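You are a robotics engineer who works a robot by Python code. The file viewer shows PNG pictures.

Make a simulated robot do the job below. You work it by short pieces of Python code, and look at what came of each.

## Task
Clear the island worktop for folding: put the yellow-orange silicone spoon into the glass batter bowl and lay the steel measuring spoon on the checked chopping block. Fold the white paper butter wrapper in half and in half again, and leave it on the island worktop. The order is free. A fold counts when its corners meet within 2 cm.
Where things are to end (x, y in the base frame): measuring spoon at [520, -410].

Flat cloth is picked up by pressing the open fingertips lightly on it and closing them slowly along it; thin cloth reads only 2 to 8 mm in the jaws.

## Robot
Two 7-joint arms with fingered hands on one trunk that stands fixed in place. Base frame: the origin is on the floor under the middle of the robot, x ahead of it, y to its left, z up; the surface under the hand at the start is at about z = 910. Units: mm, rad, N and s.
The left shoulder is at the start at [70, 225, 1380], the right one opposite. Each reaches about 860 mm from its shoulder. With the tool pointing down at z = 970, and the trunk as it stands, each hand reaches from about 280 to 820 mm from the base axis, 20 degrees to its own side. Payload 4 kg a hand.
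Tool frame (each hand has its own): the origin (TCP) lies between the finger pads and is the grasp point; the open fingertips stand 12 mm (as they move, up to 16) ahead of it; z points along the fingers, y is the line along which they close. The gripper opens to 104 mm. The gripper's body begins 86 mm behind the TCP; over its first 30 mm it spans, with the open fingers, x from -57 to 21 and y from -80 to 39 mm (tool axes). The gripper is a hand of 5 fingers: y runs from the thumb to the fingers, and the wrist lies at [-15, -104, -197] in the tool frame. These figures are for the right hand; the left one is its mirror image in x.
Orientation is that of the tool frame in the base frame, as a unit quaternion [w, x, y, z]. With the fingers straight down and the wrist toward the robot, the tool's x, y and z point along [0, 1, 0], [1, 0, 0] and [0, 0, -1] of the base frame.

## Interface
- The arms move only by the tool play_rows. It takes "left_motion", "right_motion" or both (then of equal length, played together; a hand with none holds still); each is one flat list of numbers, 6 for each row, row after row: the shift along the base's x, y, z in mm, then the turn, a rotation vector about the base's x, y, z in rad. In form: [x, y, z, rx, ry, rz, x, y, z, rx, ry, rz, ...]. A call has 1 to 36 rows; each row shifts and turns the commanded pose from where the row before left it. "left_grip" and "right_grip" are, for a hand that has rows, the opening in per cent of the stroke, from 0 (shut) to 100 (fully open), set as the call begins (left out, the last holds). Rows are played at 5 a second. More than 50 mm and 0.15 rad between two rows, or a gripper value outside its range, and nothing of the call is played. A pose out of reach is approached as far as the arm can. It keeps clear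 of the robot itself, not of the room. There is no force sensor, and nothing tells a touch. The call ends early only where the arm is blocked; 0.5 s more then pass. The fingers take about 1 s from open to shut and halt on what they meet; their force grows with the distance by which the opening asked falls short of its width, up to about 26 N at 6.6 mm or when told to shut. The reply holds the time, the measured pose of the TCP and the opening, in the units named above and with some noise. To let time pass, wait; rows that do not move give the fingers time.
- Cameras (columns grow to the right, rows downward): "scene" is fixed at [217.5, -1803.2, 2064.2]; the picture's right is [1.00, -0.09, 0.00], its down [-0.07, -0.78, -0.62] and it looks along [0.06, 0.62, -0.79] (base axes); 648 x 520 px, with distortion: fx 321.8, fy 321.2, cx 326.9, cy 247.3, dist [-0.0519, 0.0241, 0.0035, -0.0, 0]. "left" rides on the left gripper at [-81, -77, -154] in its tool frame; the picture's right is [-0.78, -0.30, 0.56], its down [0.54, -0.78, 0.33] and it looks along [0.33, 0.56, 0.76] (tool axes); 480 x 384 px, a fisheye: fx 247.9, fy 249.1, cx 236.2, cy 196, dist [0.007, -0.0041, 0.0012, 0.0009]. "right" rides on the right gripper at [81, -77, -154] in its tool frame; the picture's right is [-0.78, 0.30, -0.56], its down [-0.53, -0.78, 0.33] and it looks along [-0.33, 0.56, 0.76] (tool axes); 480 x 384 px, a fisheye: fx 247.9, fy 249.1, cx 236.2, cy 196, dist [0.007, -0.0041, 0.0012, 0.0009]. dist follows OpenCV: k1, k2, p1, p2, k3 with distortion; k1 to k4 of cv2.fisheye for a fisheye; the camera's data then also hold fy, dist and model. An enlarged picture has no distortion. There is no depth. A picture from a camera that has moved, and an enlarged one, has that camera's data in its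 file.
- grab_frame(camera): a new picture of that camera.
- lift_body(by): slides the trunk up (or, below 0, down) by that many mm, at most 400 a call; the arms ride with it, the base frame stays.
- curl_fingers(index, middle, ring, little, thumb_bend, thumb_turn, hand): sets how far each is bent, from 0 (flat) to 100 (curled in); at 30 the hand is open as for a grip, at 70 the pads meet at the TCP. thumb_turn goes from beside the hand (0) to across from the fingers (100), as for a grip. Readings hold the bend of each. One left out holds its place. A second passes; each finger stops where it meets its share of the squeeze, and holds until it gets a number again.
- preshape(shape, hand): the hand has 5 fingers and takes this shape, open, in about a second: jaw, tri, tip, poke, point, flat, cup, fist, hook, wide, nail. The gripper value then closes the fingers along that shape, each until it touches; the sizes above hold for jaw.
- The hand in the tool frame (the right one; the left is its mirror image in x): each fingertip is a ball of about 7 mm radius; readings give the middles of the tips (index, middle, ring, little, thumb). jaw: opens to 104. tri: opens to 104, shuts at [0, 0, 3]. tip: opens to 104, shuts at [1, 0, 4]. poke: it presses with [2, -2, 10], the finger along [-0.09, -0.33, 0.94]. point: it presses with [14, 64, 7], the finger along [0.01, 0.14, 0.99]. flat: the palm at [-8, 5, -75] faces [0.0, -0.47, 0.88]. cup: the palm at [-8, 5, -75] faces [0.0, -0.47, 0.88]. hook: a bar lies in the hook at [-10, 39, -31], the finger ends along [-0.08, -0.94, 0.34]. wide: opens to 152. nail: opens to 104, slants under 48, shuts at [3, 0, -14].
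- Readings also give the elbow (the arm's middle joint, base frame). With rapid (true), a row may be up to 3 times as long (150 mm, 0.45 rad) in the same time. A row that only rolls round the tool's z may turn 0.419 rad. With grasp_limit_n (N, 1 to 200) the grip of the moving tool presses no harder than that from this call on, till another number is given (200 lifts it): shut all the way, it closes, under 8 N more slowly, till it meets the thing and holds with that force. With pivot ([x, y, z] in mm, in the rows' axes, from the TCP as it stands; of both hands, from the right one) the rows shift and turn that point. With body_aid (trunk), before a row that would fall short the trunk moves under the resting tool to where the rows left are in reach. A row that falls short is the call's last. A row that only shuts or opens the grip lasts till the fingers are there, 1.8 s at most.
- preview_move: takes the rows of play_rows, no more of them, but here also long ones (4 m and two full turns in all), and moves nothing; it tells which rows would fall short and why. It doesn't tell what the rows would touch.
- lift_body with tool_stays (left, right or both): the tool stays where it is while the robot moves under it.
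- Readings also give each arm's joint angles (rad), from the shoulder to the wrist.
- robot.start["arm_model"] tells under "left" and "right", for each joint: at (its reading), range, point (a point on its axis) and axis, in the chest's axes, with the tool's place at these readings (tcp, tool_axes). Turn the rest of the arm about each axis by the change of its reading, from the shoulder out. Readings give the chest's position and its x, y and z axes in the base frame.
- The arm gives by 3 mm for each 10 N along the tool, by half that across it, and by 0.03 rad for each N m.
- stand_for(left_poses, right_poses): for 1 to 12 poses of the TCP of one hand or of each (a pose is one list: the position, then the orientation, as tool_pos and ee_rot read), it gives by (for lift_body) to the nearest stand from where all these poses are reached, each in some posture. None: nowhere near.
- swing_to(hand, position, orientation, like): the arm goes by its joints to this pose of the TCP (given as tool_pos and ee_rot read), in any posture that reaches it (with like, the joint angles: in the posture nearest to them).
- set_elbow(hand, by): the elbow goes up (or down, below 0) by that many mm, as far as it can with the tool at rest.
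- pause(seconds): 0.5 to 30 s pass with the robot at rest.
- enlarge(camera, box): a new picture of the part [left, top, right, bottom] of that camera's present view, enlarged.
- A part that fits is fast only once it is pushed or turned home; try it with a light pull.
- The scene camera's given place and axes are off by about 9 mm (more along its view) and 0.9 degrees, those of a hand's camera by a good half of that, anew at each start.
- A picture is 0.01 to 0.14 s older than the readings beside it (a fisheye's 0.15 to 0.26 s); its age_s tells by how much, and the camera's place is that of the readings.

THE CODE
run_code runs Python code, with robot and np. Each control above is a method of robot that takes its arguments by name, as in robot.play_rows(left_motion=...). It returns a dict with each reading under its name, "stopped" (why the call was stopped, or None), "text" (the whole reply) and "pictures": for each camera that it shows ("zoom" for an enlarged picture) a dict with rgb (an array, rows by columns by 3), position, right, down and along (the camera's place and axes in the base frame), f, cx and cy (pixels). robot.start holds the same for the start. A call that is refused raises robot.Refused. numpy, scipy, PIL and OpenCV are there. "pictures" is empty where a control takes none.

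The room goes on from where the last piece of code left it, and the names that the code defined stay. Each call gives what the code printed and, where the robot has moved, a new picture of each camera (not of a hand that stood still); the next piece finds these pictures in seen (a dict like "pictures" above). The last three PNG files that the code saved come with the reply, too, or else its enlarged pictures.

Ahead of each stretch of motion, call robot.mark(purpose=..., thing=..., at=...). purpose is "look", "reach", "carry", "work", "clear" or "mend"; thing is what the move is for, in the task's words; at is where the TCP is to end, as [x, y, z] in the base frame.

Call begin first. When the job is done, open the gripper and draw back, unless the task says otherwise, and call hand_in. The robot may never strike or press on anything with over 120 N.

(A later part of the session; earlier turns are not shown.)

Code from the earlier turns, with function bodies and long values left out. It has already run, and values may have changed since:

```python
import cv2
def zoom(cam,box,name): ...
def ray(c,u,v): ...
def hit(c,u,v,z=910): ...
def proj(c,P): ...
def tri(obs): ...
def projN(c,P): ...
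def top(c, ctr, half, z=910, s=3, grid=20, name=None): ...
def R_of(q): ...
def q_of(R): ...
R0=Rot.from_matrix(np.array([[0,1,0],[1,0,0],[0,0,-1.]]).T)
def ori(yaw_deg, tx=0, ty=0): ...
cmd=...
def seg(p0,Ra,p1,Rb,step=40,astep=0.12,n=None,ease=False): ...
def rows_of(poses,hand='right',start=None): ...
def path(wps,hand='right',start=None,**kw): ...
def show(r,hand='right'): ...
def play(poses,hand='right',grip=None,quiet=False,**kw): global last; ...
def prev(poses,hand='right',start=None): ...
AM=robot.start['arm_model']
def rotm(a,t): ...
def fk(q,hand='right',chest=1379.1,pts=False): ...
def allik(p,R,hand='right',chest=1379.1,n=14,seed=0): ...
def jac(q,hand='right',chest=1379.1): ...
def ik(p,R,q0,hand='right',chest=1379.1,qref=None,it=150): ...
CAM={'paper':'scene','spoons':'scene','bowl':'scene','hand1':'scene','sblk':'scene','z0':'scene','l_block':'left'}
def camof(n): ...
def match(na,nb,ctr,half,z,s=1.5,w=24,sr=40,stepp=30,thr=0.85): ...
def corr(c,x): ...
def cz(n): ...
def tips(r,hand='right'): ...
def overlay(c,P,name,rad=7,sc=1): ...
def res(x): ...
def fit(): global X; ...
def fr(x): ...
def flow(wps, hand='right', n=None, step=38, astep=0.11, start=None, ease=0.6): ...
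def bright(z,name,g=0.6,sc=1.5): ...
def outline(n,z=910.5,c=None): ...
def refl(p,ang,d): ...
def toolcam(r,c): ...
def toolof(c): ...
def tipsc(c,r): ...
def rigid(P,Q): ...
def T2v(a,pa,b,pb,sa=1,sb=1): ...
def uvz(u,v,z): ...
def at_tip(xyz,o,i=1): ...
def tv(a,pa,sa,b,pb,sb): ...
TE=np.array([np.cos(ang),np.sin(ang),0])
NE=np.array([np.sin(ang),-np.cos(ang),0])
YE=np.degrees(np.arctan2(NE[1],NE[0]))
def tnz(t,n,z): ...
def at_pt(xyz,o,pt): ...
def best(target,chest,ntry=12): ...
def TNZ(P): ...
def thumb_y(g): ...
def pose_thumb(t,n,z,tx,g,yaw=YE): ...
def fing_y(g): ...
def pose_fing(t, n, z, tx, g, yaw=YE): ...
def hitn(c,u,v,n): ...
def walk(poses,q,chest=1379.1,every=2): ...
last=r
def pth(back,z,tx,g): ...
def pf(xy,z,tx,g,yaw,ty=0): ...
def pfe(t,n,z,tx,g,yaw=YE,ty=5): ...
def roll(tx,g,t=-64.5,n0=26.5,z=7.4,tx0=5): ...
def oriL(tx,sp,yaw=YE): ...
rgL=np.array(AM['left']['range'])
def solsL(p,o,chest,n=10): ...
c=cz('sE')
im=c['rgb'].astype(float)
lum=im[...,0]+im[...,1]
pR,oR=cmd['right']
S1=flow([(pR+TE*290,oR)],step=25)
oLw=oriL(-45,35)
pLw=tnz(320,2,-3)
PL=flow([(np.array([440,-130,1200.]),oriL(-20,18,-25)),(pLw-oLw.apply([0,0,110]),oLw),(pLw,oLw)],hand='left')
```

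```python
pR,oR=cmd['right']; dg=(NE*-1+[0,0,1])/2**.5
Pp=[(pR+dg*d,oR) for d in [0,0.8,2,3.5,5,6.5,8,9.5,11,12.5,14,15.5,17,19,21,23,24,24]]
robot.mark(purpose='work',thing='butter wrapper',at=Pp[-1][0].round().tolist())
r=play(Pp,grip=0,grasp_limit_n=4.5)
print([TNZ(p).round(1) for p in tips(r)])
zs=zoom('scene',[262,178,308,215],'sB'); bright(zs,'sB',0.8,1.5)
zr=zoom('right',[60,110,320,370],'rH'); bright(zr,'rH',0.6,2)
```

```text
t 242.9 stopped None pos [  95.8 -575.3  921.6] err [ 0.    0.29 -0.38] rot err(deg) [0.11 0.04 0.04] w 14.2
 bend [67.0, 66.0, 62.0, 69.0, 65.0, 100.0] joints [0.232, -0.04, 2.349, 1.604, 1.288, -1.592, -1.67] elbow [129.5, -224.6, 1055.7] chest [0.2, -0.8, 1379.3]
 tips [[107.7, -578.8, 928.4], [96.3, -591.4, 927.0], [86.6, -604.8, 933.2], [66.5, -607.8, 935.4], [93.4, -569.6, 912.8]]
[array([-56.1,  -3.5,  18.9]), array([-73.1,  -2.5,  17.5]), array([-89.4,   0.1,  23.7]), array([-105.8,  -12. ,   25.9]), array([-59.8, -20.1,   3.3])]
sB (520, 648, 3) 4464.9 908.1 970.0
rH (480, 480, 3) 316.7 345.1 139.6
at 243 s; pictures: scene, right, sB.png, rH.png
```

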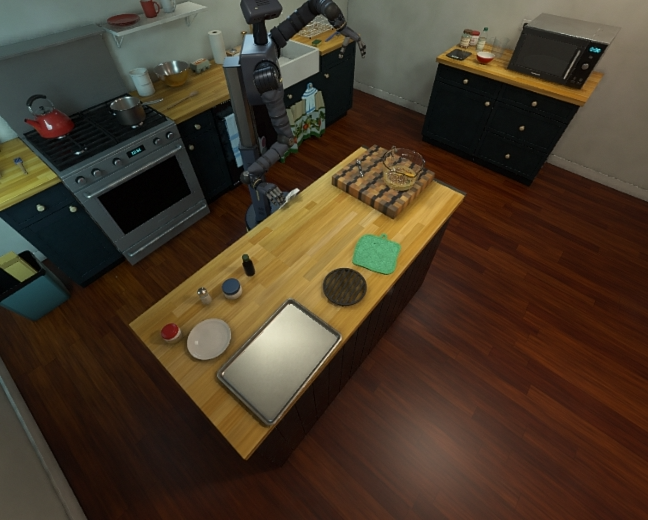

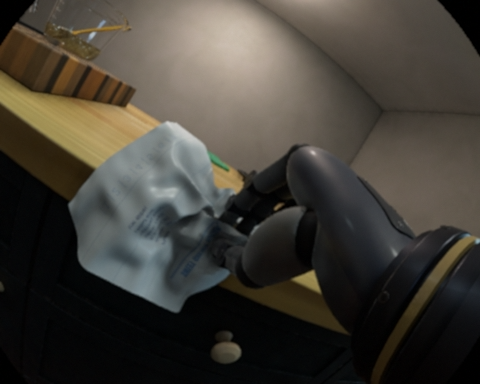

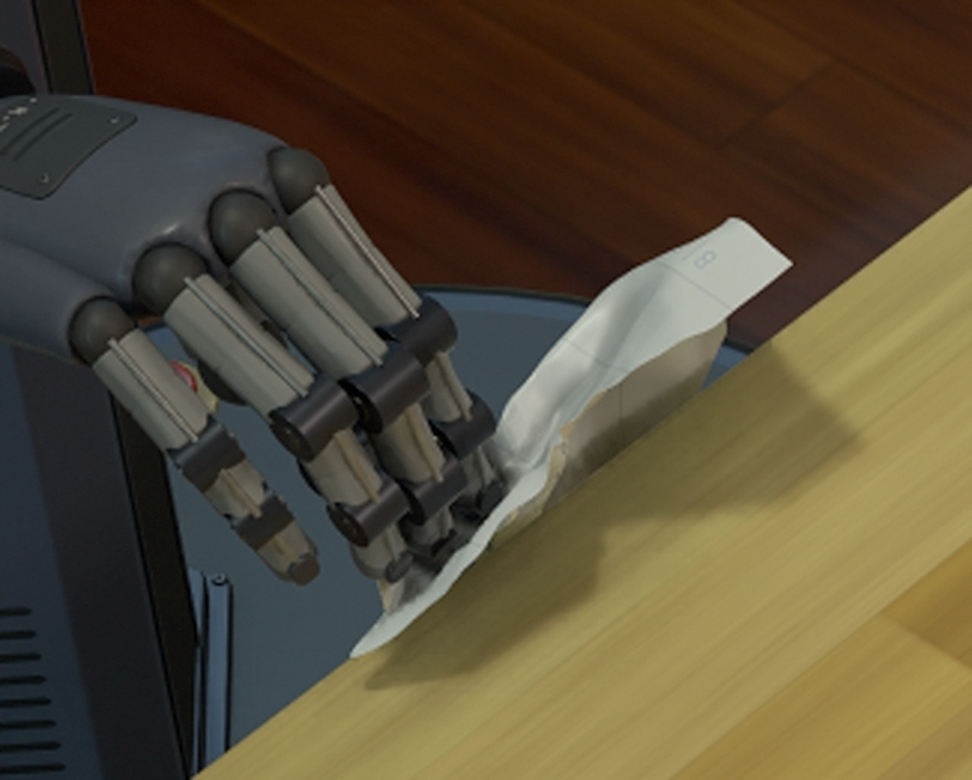

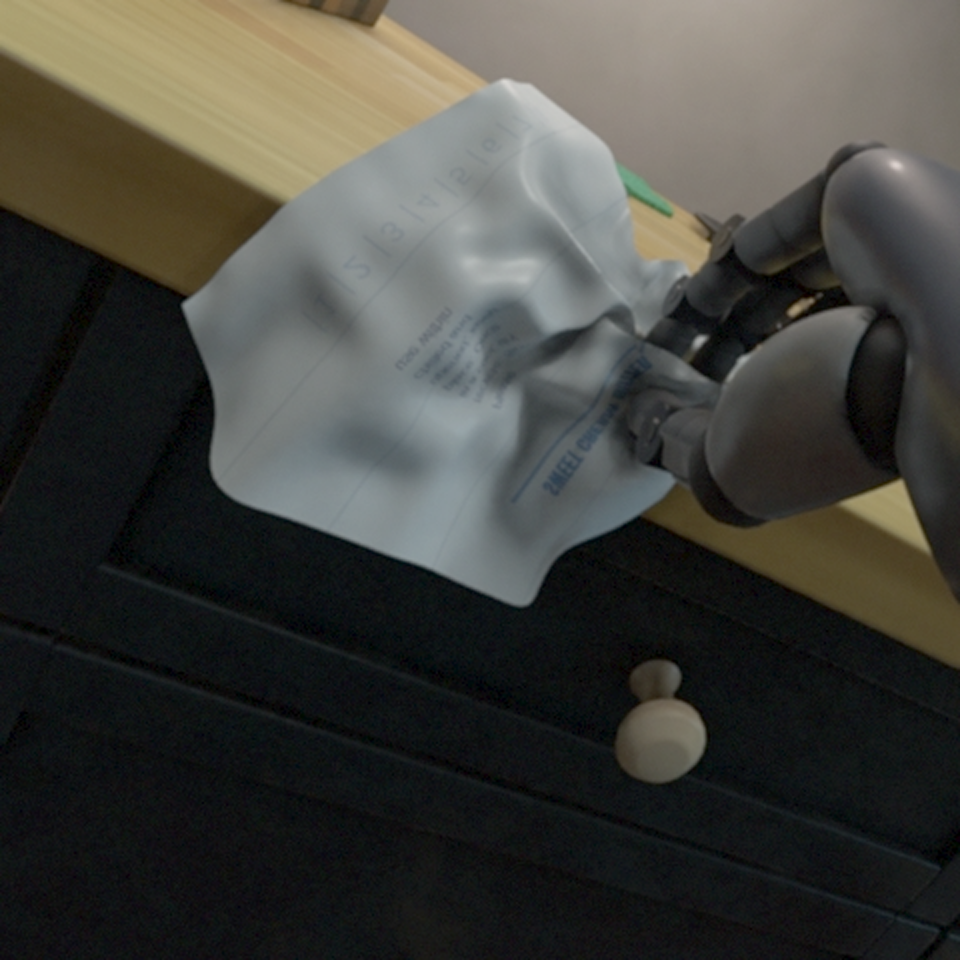

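```python
W=[(tnz(-60,-24,80),ori(YE,-40,5)),(tnz(-58,15,125),ori(YE,-28,3)),(tnz(-52,95,120),ori(YE,-12,1)),(tnz(-50,140,92),ori(YE,-5,0))]
P=flow(W,step=30); print(len(P))
robot.mark(purpose='carry',thing='butter wrapper',at=W[-1][0].round().tolist())
rr=prev(P)
r=play(P)
zs=zoom('scene',[280,188,330,228],'sB'); bright(zs,'sB',0.8,1.5)
zr=zoom('right',[60,110,320,370],'rH'); bright(zr,'rH',0.7,2)
```

```text
12
every row is in reach
right fingertips at the last pose, as now bent (base frame): [[226.0, -680.0, 999.0], [215.0, -693.0, 999.0], [206.0, -708.0, 1003.0], [190.0, -713.0, 1014.0], [207.0, -668.0, 998.0]]
t 245.8 stopped None pos [ 214.  -676.8  999.7] err [ 0.91 -0.44 -1.8 ] rot err(deg) [ 0.24 -0.19  0.21] w 8.8
 bend [68.0, 68.0, 62.0, 70.0, 66.0, 100.0] joints [0.37, 0.222, 1.649, 1.817, 0.195, -1.553, -0.915] elbow [184.6, -316.0, 1083.6] chest [0.4, -1.1, 1379.4]
 tips [[225.9, -679.4, 997.4], [213.6, -692.2, 997.3], [207.5, -709.1, 1001.5], [188.8, -711.4, 1012.1], [209.9, -670.9, 998.1]]
sB (520, 648, 3) 4141.2 607.0 768.9
rH (480, 480, 3) 316.7 345.1 139.6
at 246 s; pictures: scene, right, sB.png, rH.png
```

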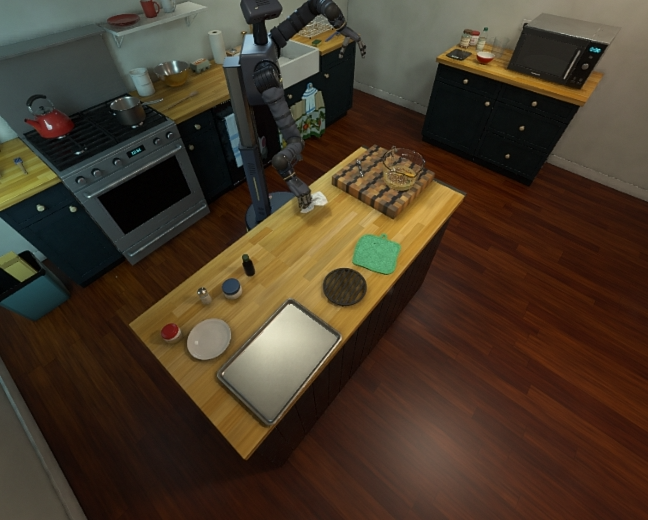

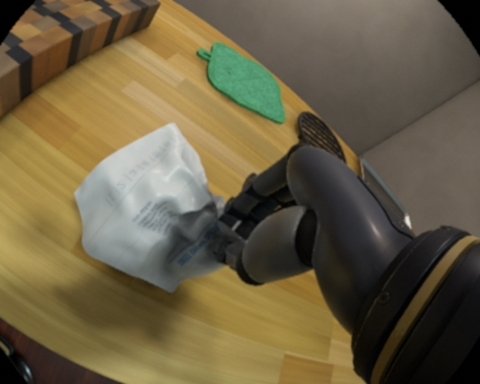

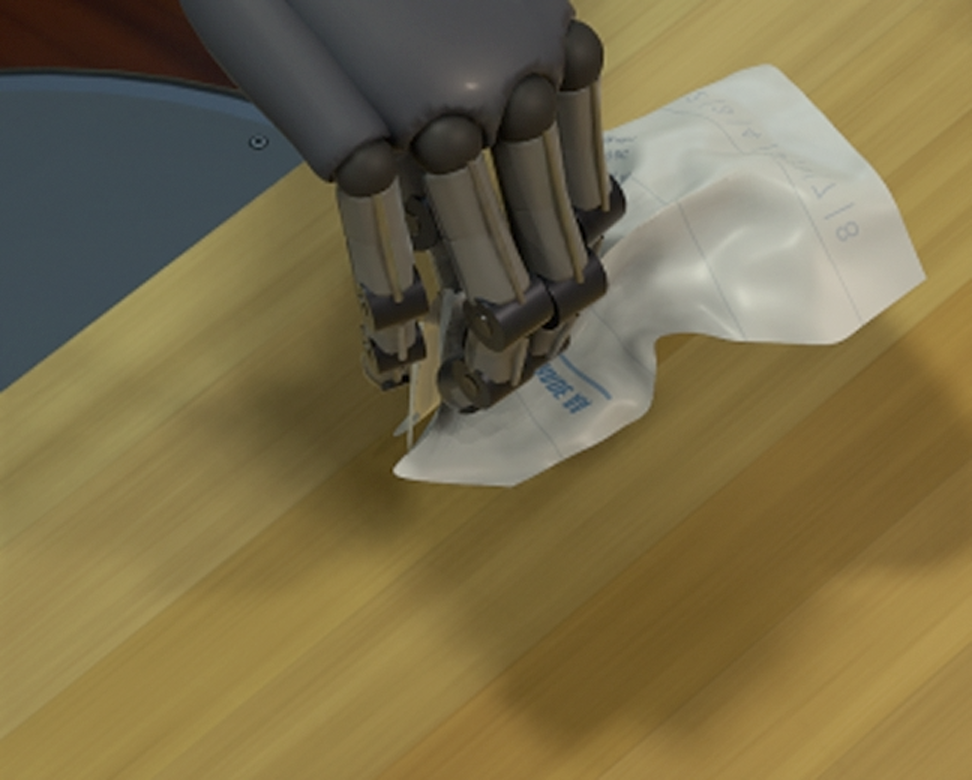

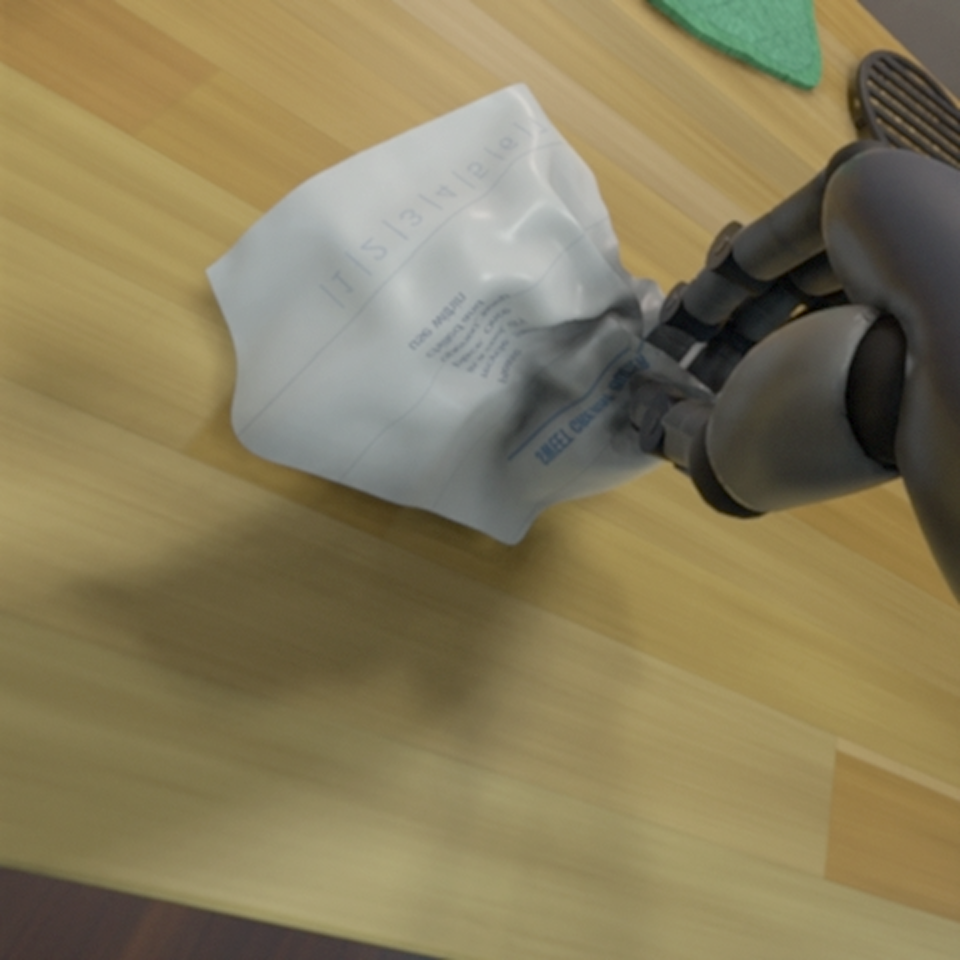

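```python
robot.mark(purpose='work',thing='butter wrapper',at=cmd['right'][0].round().tolist())
r=play([tuple(cmd['right'])]*4,grip=0,grasp_limit_n=9)
zs=zoom('scene',[293,188,333,220],'sB'); bright(zs,'sB',0.8,1.5)
zr=zoom('right',[60,110,320,370],'rH'); bright(zr,'rH',0.7,2)
```

```text
t 247.0 stopped None pos [ 213.8 -676.4  999.7] err [ 0.71 -0.04 -1.8 ] rot err(deg) [ 0.13 -0.23  0.21] w 9.1
 bend [70.0, 69.0, 65.0, 70.0, 67.0, 100.0] joints [0.37, 0.22, 1.651, 1.819, 0.197, -1.552, -0.916] elbow [183.6, -315.2, 1083.9] chest [0.3, -1.0, 1379.4]
 tips [[224.1, -678.5, 997.8], [212.6, -689.9, 997.4], [205.4, -706.0, 1001.1], [188.6, -710.9, 1012.1], [211.0, -671.8, 998.4]]
sB (520, 648, 3) 4795.6 531.8 908.4
rH (480, 480, 3) 316.7 345.1 139.6
at 247 s; pictures: scene, sB.png, rH.png
```

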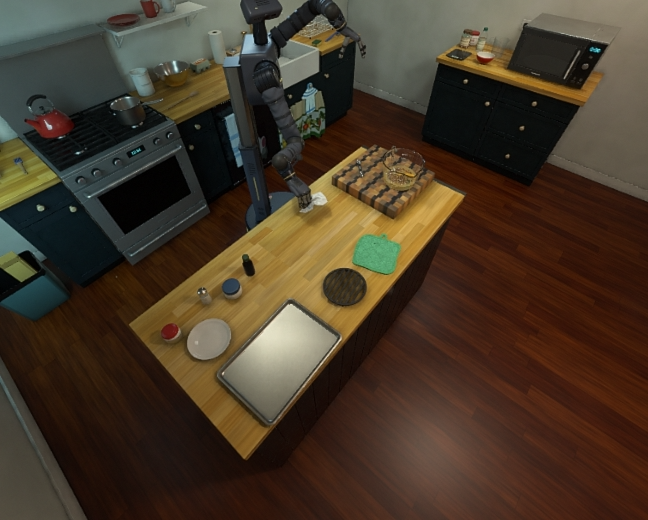

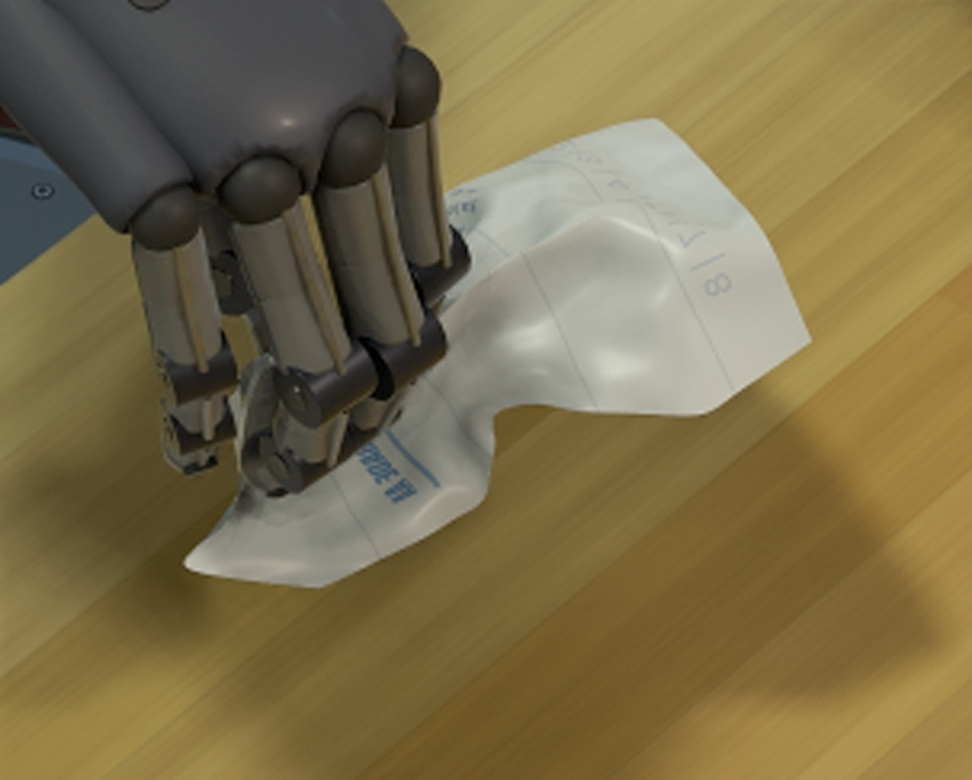

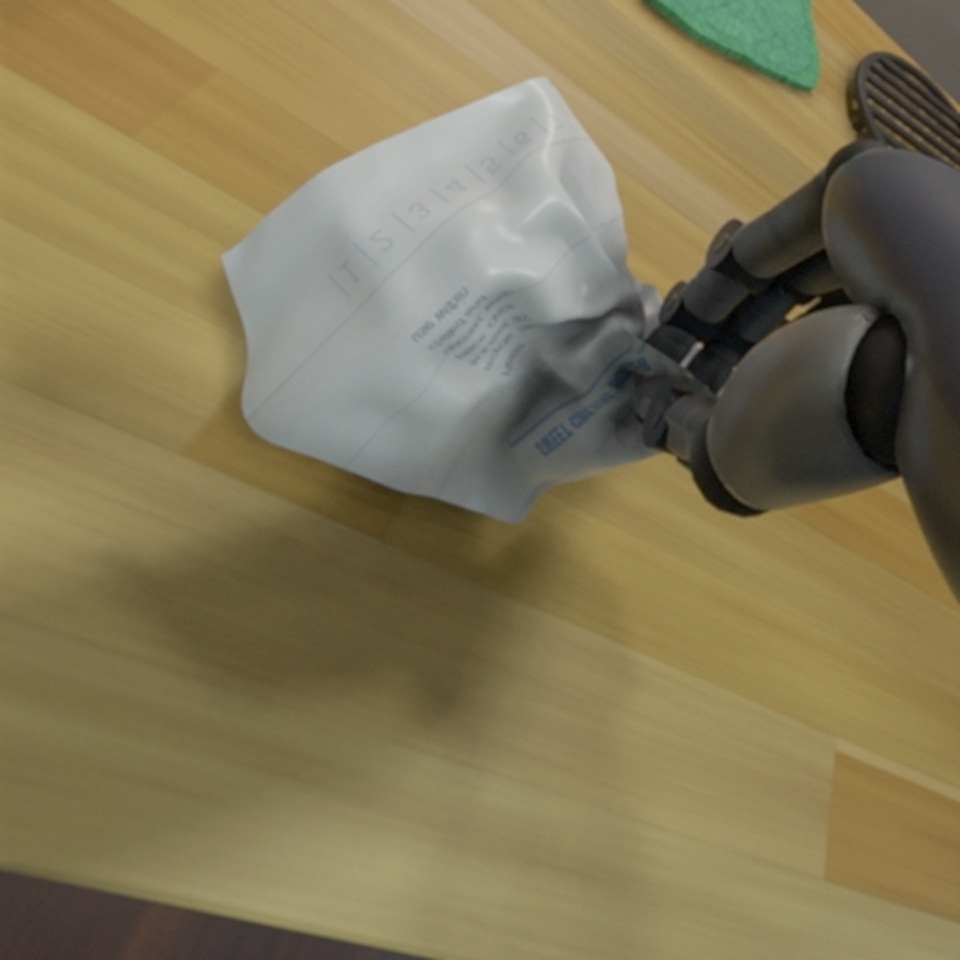

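```python
for nm,a,b in [('I',(655,119),(222,256)),('7',(688,238),(560,120)),('5',(615,185),(489,168)),('apex+',(748,215),(545,78))]:
    P,e=tv('sB',a,1.5,'rH',b,2); print(nm,TNZ(P).round(),round(e,1))
def tri2(n1,p1,n2,p2): return tv(n1,p1,2,n2,p2,2)
c=cz('rH')
for nm,a,zs in [('J',(250,428),(5,15,25)),('L',(517,522),(0,10,20)),('I',(222,256),(30,45,60))]:
    print(nm,[TNZ(hit(c,a[0]/2,a[1]/2,909.5+z)).round() for z in zs])
c=cz('sB')
for nm,a,zs in [('F',(811,341),(50,70,90)),('F shadow',(945,650),(0,)),('A',(186,565),(40,55,70)),('A shadow',(240,730),(0,)),('E',(705,414),(50,70,90)),('E shadow',(840,695),(0,))]:
    print(nm,[TNZ(hit(c,a[0]/1.5,a[1]/1.5,909.5+z)).round() for z in zs])
```

```text
I [ 71. 125.  62.] 5.1
7 [ 17. 189. 106.] 0.5
5 [ 25. 162. 101.] 1.3
apex+ [ 27. 196. 109.] 0.1
J [array([ 41., 102.,   5.]), array([40., 99., 15.]), array([39., 97., 25.])]
L [array([-52., 111.,   0.]), array([-49., 109.,  10.]), array([-46., 106.,  20.])]
I [array([ 74., 136.,  30.]), array([ 71., 129.,  45.]), array([ 67., 123.,  60.])]
F [array([ 54., 191.,  50.]), array([ 38., 204.,  70.]), array([ 22., 218.,  90.])]
F shadow [array([ 38., 243.,   0.])]
A [array([-78., 125.,  40.]), array([-88., 136.,  55.]), array([-98., 147.,  70.])]
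A shadow [array([-80., 140.,   0.])]
E [array([ 22., 188.,  50.]), array([  6., 202.,  70.]), array([ -9., 215.,  90.])]
E shadow [array([ 12., 234.,   0.])]
at 247 s; pictures: none, as the robot has not moved
```

```python
oD=ori(YE,20,-14); pD=tnz(-50,150,55)
robot.mark(purpose='carry',thing='butter wrapper',at=pD.round().tolist())
P=flow([(tnz(-50,146,80),ori(YE,10,-9)),(pD,oD)],step=15,astep=0.1); rr=prev(P)
r=play(P,quiet=True)
r=play([(pD+[0,0,-2],oD),(pD+[0,0,-5],oD)],grip=18,grasp_limit_n=200,quiet=True)
robot.mark(purpose='clear',thing='butter wrapper',at=tnz(-20,150,95).round().tolist())
r=play([(pD+[0,0,-5],oD),(pD+[0,0,0],oD)]+flow([(tnz(-46,150,85),ori(YE,14,-8)),(tnz(-25,150,100),ori(YE,4,0))],start=(pD,oD),step=20),grip=55)
zs=zoom('scene',[283,192,333,232],'sB'); bright(zs,'sB',0.8,1.5)
zr=zoom('right',[90,130,310,350],'rH'); bright(zr,'rH',0.7,2)
```

```text
every row is in reach
right fingertips at the last pose, as now bent (base frame): [[229.0, -684.0, 957.0], [219.0, -696.0, 960.0], [213.0, -713.0, 965.0], [204.0, -720.0, 982.0], [217.0, -679.0, 965.0]]
t 252.6 stopped None pos [ 238.6 -665.6 1010.1] err [0.72 0.25 0.6 ] rot err(deg) [-0.11  0.17 -0.2 ] w 56.3
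 bend [48.0, 48.0, 48.0, 48.0, 48.0, 100.0] joints [0.428, 0.253, 1.518, 1.792, -0.01, -1.646, -0.817] elbow [199.7, -325.0, 1093.1] chest [0.4, -0.6, 1379.5]
 tips [[268.2, -687.7, 1003.1], [255.1, -697.9, 1003.5], [244.1, -711.0, 1007.4], [236.3, -724.6, 1020.0], [212.3, -639.3, 1009.6]]
sB (520, 648, 3) 4150.0 568.7 717.3
rH (480, 480, 3) 420.5 331.0 131.0
at 253 s; pictures: scene, right, sB.png, rH.png
```

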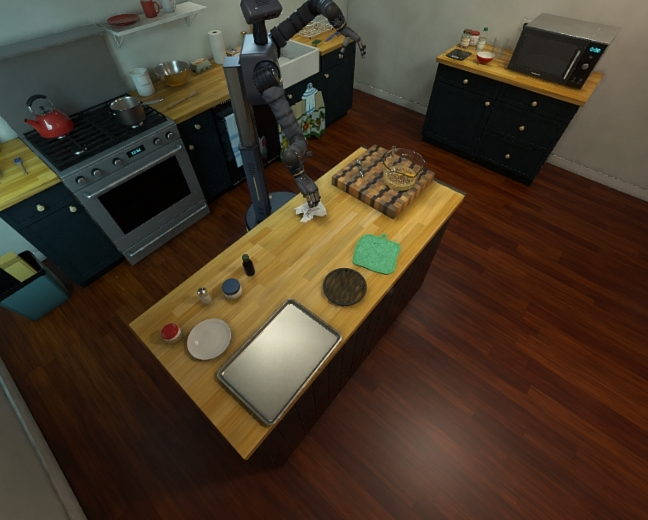

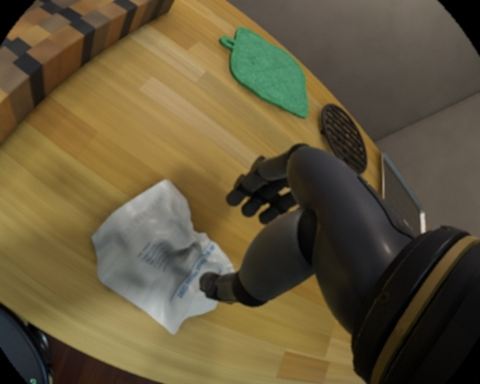

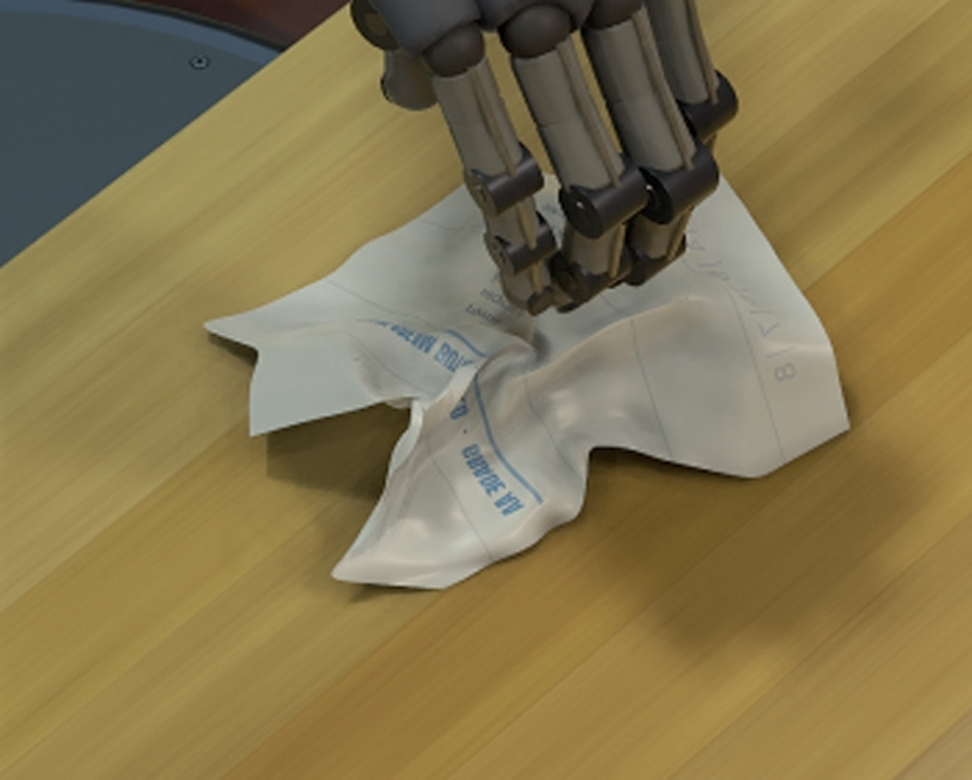

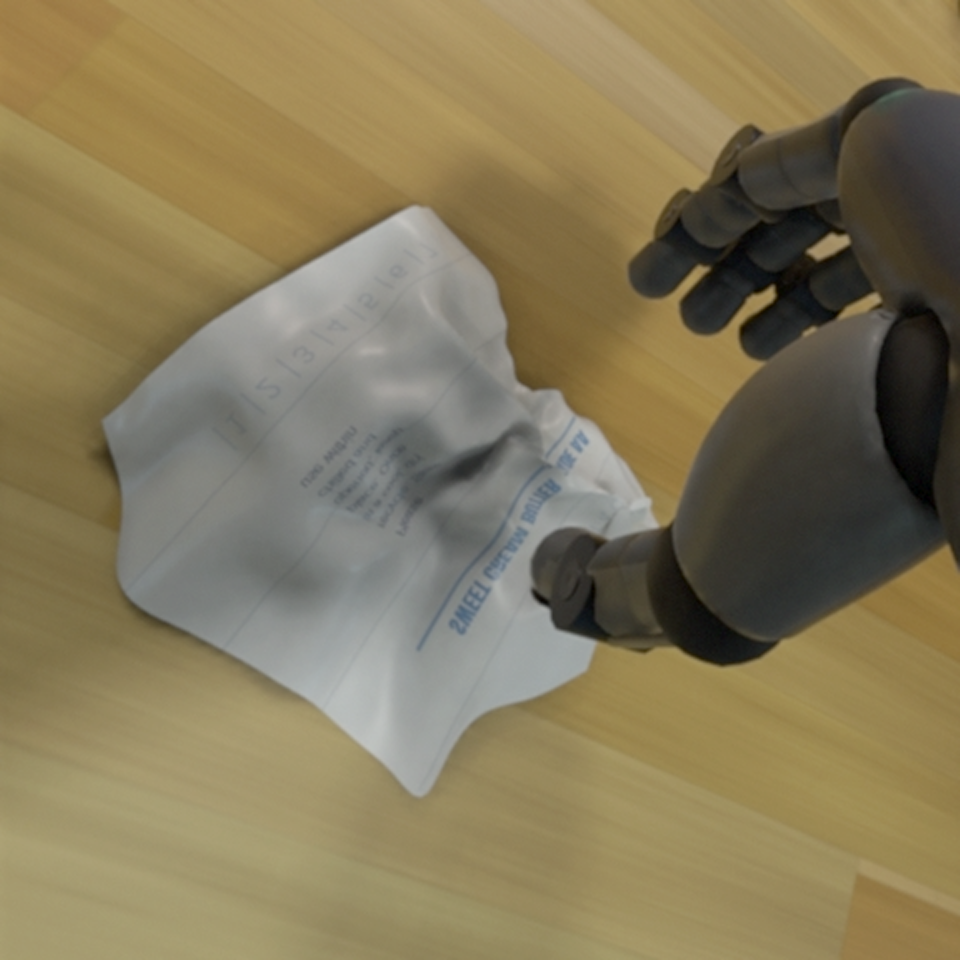

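```python
M={}
for nm,a,b in [('N',(250,436),(587,670)),('L',(203,326),(420,797)),('7',(770,341),(427,253)),('6',(752,312),(395,275)),('5',(728,280),(366,303)),('4',(708,255),(335,328)),('line end',(541,502),(574,419)),('linestart',(356,321),(417,651)),('apex-',(418,403),(650,499)),('recycle end',(502,322),(424,474))]:
    P,e=tv('sB',a,1.5,'rH',b,2); M[nm]=TNZ(P); print(nm,TNZ(P).round(),round(e,1))
c=cz('rH')
for nm,a,zs in [('I',(102,420),(2,8,14)),('J',(125,590),(0,4)),('3',(303,355),(15,22)),('2',(268,390),(12,20)),('1',(238,422),(8,16)),('V1end',(212,322),(15,22)),('keep end',(402,430),(15,22))]:
    print(nm,[TNZ(hit(c,a[0]/2,a[1]/2,909.5+z)).round() for z in zs])
c=cz('sB')
for nm,a,zs in [('F',(850,429),(0,5)),('E',(757,477),(0,5)),('A',(331,575),(5,12)),('8',(784,372),(10,18)),('D',(592,449),(3,10))]:
    print(nm,[TNZ(hit(c,a[0]/1.5,a[1]/1.5,909.5+z)).round() for z in zs])
```

```text
N [-84. 103.  12.] 0.6
L [-55.  57.  -0.] 0.7
7 [ 21. 188.  20.] 0.9
6 [ 26. 177.  20.] 0.5
5 [ 30. 165.  21.] 0.1
4 [ 33. 155.  21.] 0.4
line end [-49. 171.   6.] 0.5
linestart [-33.  90.   7.] 0.6
apex- [-68. 149.  42.] 0.7
recycle end [-12. 129.  15.] 3.5
I [array([ 68., 109.,   2.]), array([ 68., 109.,   8.]), array([ 67., 108.,  14.])]
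J [array([41., 77.,  0.]), array([41., 77.,  4.])]
3 [array([ 36., 145.,  15.]), array([ 36., 143.,  22.])]
2 [array([ 39., 133.,  12.]), array([ 39., 131.,  20.])]
1 [array([ 40., 123.,   8.]), array([ 41., 121.,  16.])]
V1end [array([ 60., 141.,  15.]), array([ 60., 139.,  22.])]
keep end [array([  2., 140.,  15.]), array([  3., 138.,  22.])]
F [array([ 25., 210.,   0.]), array([ 21., 214.,   5.])]
E [array([ -4., 203.,   0.]), array([ -7., 206.,   5.])]
A [array([-101.,  146.,    5.]), array([-106.,  151.,   12.])]
8 [array([ 22., 191.,  10.]), array([ 16., 196.,  18.])]
D [array([-25., 166.,   3.]), array([-30., 171.,  10.])]
at 253 s; pictures: none, as the robot has not moved
```

```python
zs=zoom('scene',[290,202,318,225],'sC'); bright(zs,'sC',1.0,1.6)
zr=zoom('right',[170,200,250,280],'rD'); bright(zr,'rD',0.9,2)
```

```text
sC (520, 648, 3) 4795.6 665.9 766.0
rD (480, 480, 3) 1399.3 398.2 -22.8
at 253 s; pictures: sC.png, rD.png
```

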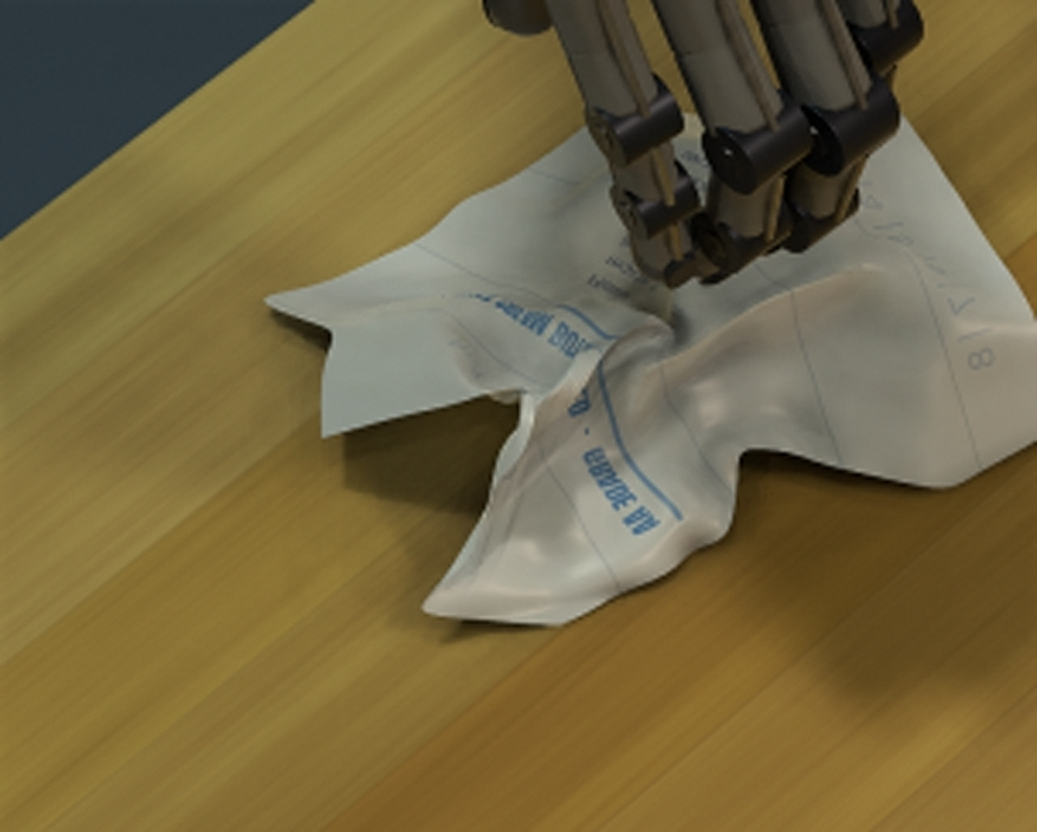

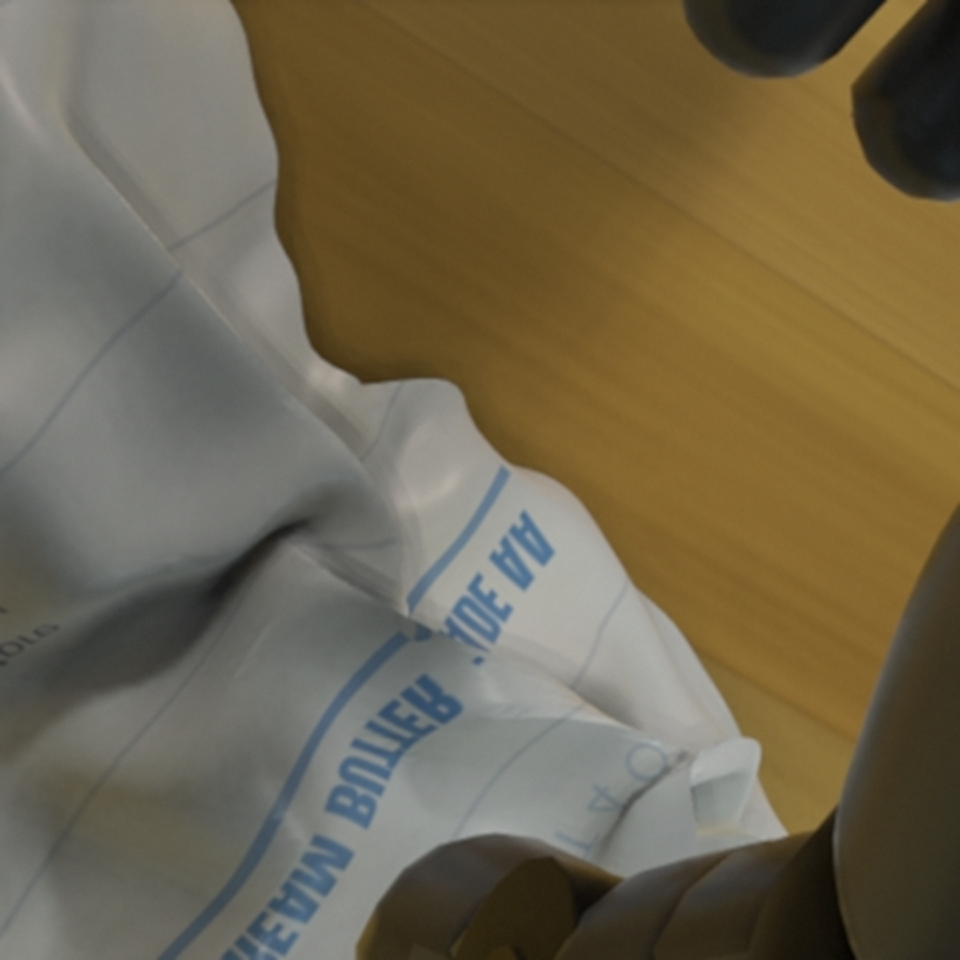

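```python
robot.mark(purpose='reach',thing='butter wrapper',at=pfe(18.5,184.5,7.3,5,37,-56,0)[0].round().tolist())
r=robot.preshape(shape='tri',hand='right'); last=r
print(r['right_fingertips'],r['right_bend'])
Pa=flow([pfe(15,184,52,5,37,-54,0),pfe(18.5,184.5,30,5,37,-56,0)],step=22)+[pfe(18.5,184.5,z,5,37,-56,0) for z in (20,11,7.3)]
r=play(Pa,grip=37)
print([TNZ(p).round(1) for p in tips(r)])
zs=zoom('scene',[283,192,333,232],'sB'); bright(zs,'sB',0.8,1.5)
zr=zoom('right',[120,130,360,370],'rH'); bright(zr,'rH',0.7,2)
```

```text
[[8.9, 57.3, 3.9], [-9.4, 58.6, 4.6], [-25.5, -6.8, -52.7], [-36.3, -8.9, -55.6], [0.1, -58.8, 3.0]] [31.0, 30.0, 93.0, 92.0, 33.0, 98.0]
t 255.8 stopped None pos [ 281.6 -636.3  922.7] err [0.91 0.6  0.13] rot err(deg) [-0.28 -0.17 -0.14] w 37.0
 bend [56.0, 56.0, 95.0, 96.0, 56.0, 100.0] joints [0.463, 0.059, 1.506, 1.695, -0.141, -1.302, -0.63] elbow [216.7, -263.2, 1086.3] chest [0.4, 0.9, 1381.1]
 tips [[301.9, -652.9, 917.3], [287.9, -662.4, 916.7], [259.3, -647.6, 977.8], [249.6, -653.9, 984.6], [266.3, -612.8, 921.7]]
[array([ 29.6, 185.9,   7.8]), array([ 12.9, 182.8,   7.2]), array([  3.1, 152.2,  68.3]), array([ -8.3, 149.7,  75.1]), array([ 32.5, 132.4,  12.2])]
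sB (520, 648, 3) 4150.0 568.7 717.3
rH (480, 480, 3) 372.5 230.5 120.7
at 256 s; pictures: scene, right, sB.png, rH.png
```

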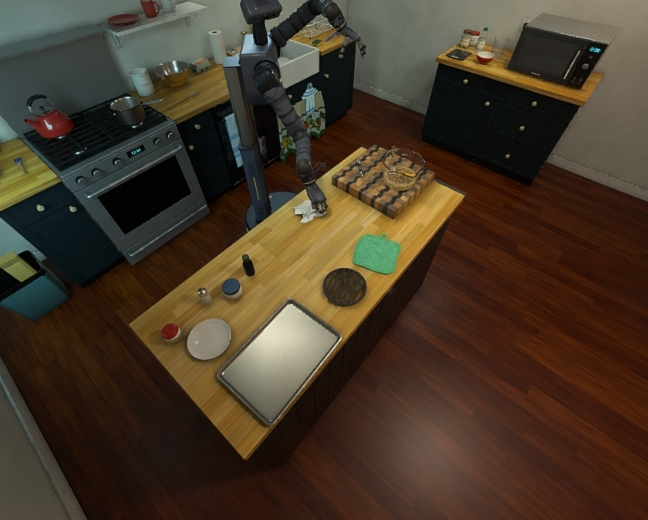

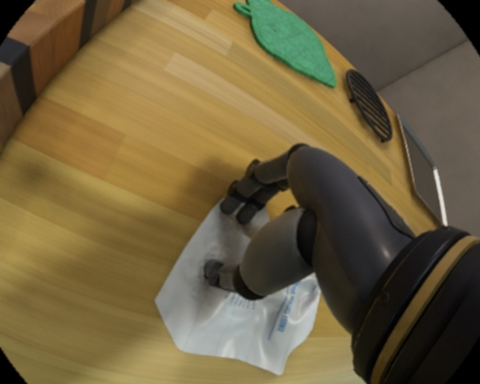

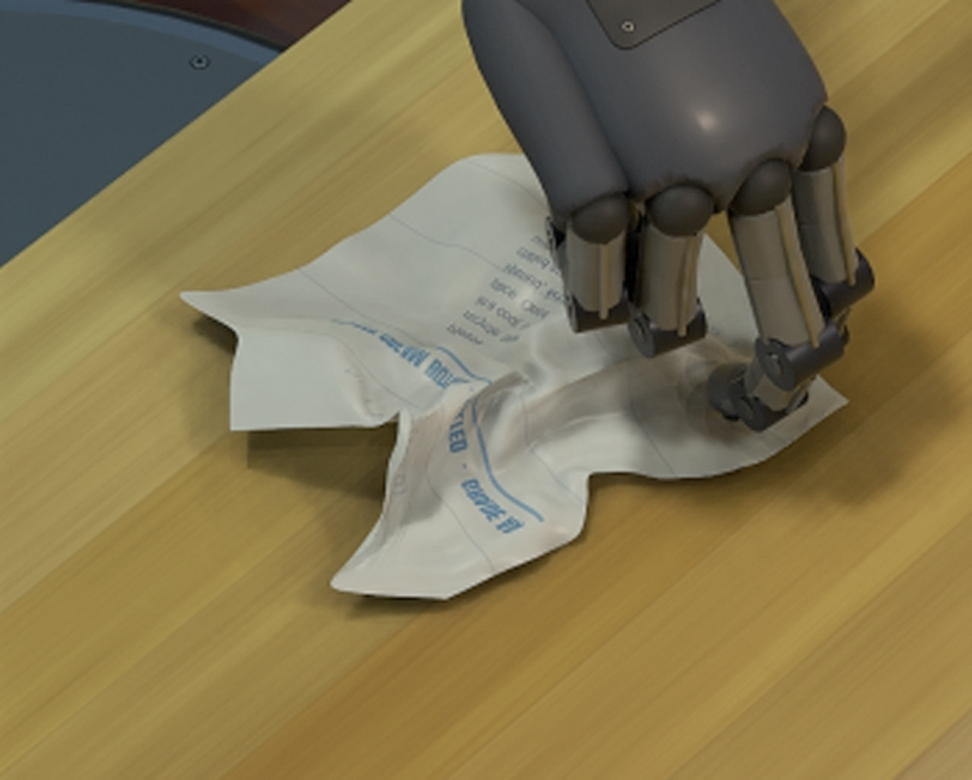

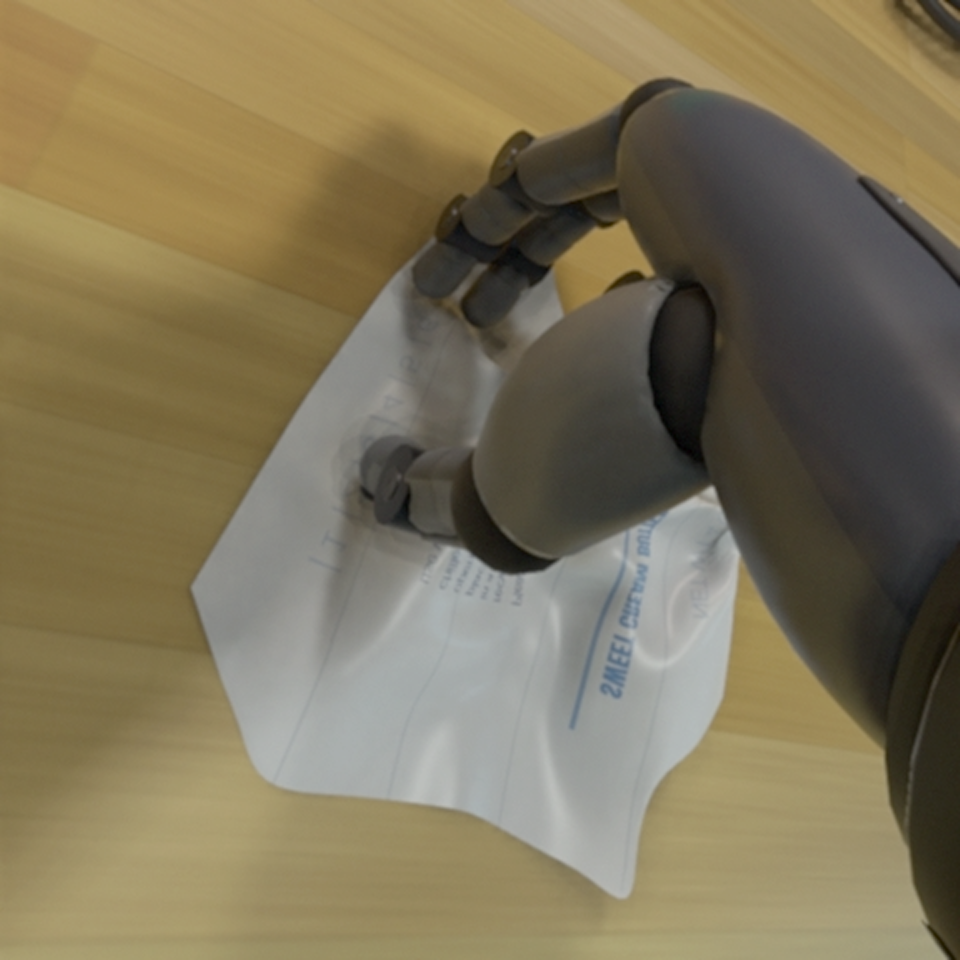

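```python
c=cz('rH')
for nm,a,zs in [('I',(190,590),(1,5)),('4',(394,404),(1,4)),('5',(410,365),(1,4)),('1',(337,543),(2,6)),('bar45',(403,384),(1,4)),('J',(270,778),(2,10))]:
    print(nm,[TNZ(hit(c,a[0]/2,a[1]/2,909.5+z)).round(1) for z in zs])
c=cz('sB')
for nm,a,zs in [('F',(849,402),(2,8)),('ridge title',(478,385),(18,25)),('A',(330,585),(5,12)),('apex-',(403,410),(32,38))]:
    print(nm,[TNZ(hit(c,a[0]/1.5,a[1]/1.5,909.5+z)).round() for z in zs])
for nm,a,b in [('N',(230,430),(724,692)),('L',(180,294),(625,896)),('linestart',(331,323),(571,729))]:
    P,e=tv('sB',a,1.5,'rH',b,2); print(nm,TNZ(P).round(),round(e,1))
```

```text
I [array([63.8, 99.4,  1. ]), array([64.9, 99.7,  5. ])]
4 [array([ 27. , 150.8,   1. ]), array([ 28.4, 150.1,   4. ])]
5 [array([ 25. , 162.2,   1. ]), array([ 26.5, 161.3,   4. ])]
1 [array([ 33.7, 114.9,   2. ]), array([ 35.5, 114.8,   6. ])]
bar45 [array([ 25.8, 156.6,   1. ]), array([ 27.2, 155.9,   4. ])]
J [array([35.7, 67.7,  2. ]), array([39.1, 69.6, 10. ])]
F [array([ 30., 205.,   2.]), array([ 26., 209.,   8.])]
ridge title [array([-37., 139.,  18.]), array([-42., 144.,  25.])]
A [array([-104.,  149.,    5.]), array([-109.,  153.,   12.])]
apex- [array([-66., 140.,  32.]), array([-70., 145.,  38.])]
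N [-87.  99.  15.] 0.2
L [-58.  53.  12.] 0.3
linestart [-38.  86.   8.] 1.3
at 256 s; pictures: none, as the robot has not moved
```

```python
T2=-20
s=np.arange(1,13)/12; s=0.4*s+0.6*(3*s*s-2*s**3)
P0=[pfe(18.5,184.5,7.2,7,50,-56,0)]
Pd=[pfe(18.5+(T2-18.5)*k,184.5+(33-184.5)*k,7.1,7,50,-56+(YE+56)*min(1,k*1.4),0) for k in s]
def roll2(tx,g,z=7.3): return pfe(T2,33+7.5*np.radians(tx-7),z,tx,g,YE,0)
rr=prev(P0+Pd+[roll2(a,g) for a,g in [(-10,50),(-30,43),(-45,35)]])
robot.mark(purpose='work',thing='butter wrapper',at=Pd[-1][0].round().tolist())
r=play(P0+Pd,grip=50)
print([TNZ(p).round(1) for p in tips(r)])
zs=zoom('scene',[262,183,312,223],'sB'); bright(zs,'sB',0.8,1.5)
zr=zoom('right',[120,130,370,380],'rH'); bright(zr,'rH',0.7,2)
```

```text
every row is in reach
right fingertips at the last pose, as now bent (base frame): [[163.0, -566.0, 916.0], [151.0, -579.0, 916.0], [93.0, -545.0, 935.0], [82.0, -548.0, 939.0], [130.0, -546.0, 880.0]]
t 259.1 stopped None pos [ 138.7 -554.2  925.1] err [0.65 0.35 1.  ] rot err(deg) [-0.12 -0.45 -0.03] w 39.1
 bend [53.0, 56.0, 96.0, 97.0, 57.0, 100.0] joints [0.438, -0.031, 1.918, 2.014, 0.093, -1.625, -1.185] elbow [203.1, -232.4, 1076.9] chest [0.4, 0.5, 1381.5]
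 tips [[163.8, -568.7, 918.0], [150.5, -578.3, 918.0], [120.6, -571.8, 982.1], [112.3, -579.2, 988.8], [121.8, -537.6, 926.2]]
[array([-9.2, 28.8,  8.5]), array([-25.4,  26.3,   8.5]), array([-42. ,   0.6,  72.6]), array([-53.2,  -0. ,  79.3]), array([-17.1, -22.8,  16.7])]
sB (520, 648, 3) 4132.4 838.6 832.5
rH (480, 480, 3) 343.5 218.6 112.8
at 259 s; pictures: scene, right, sB.png, rH.png
```

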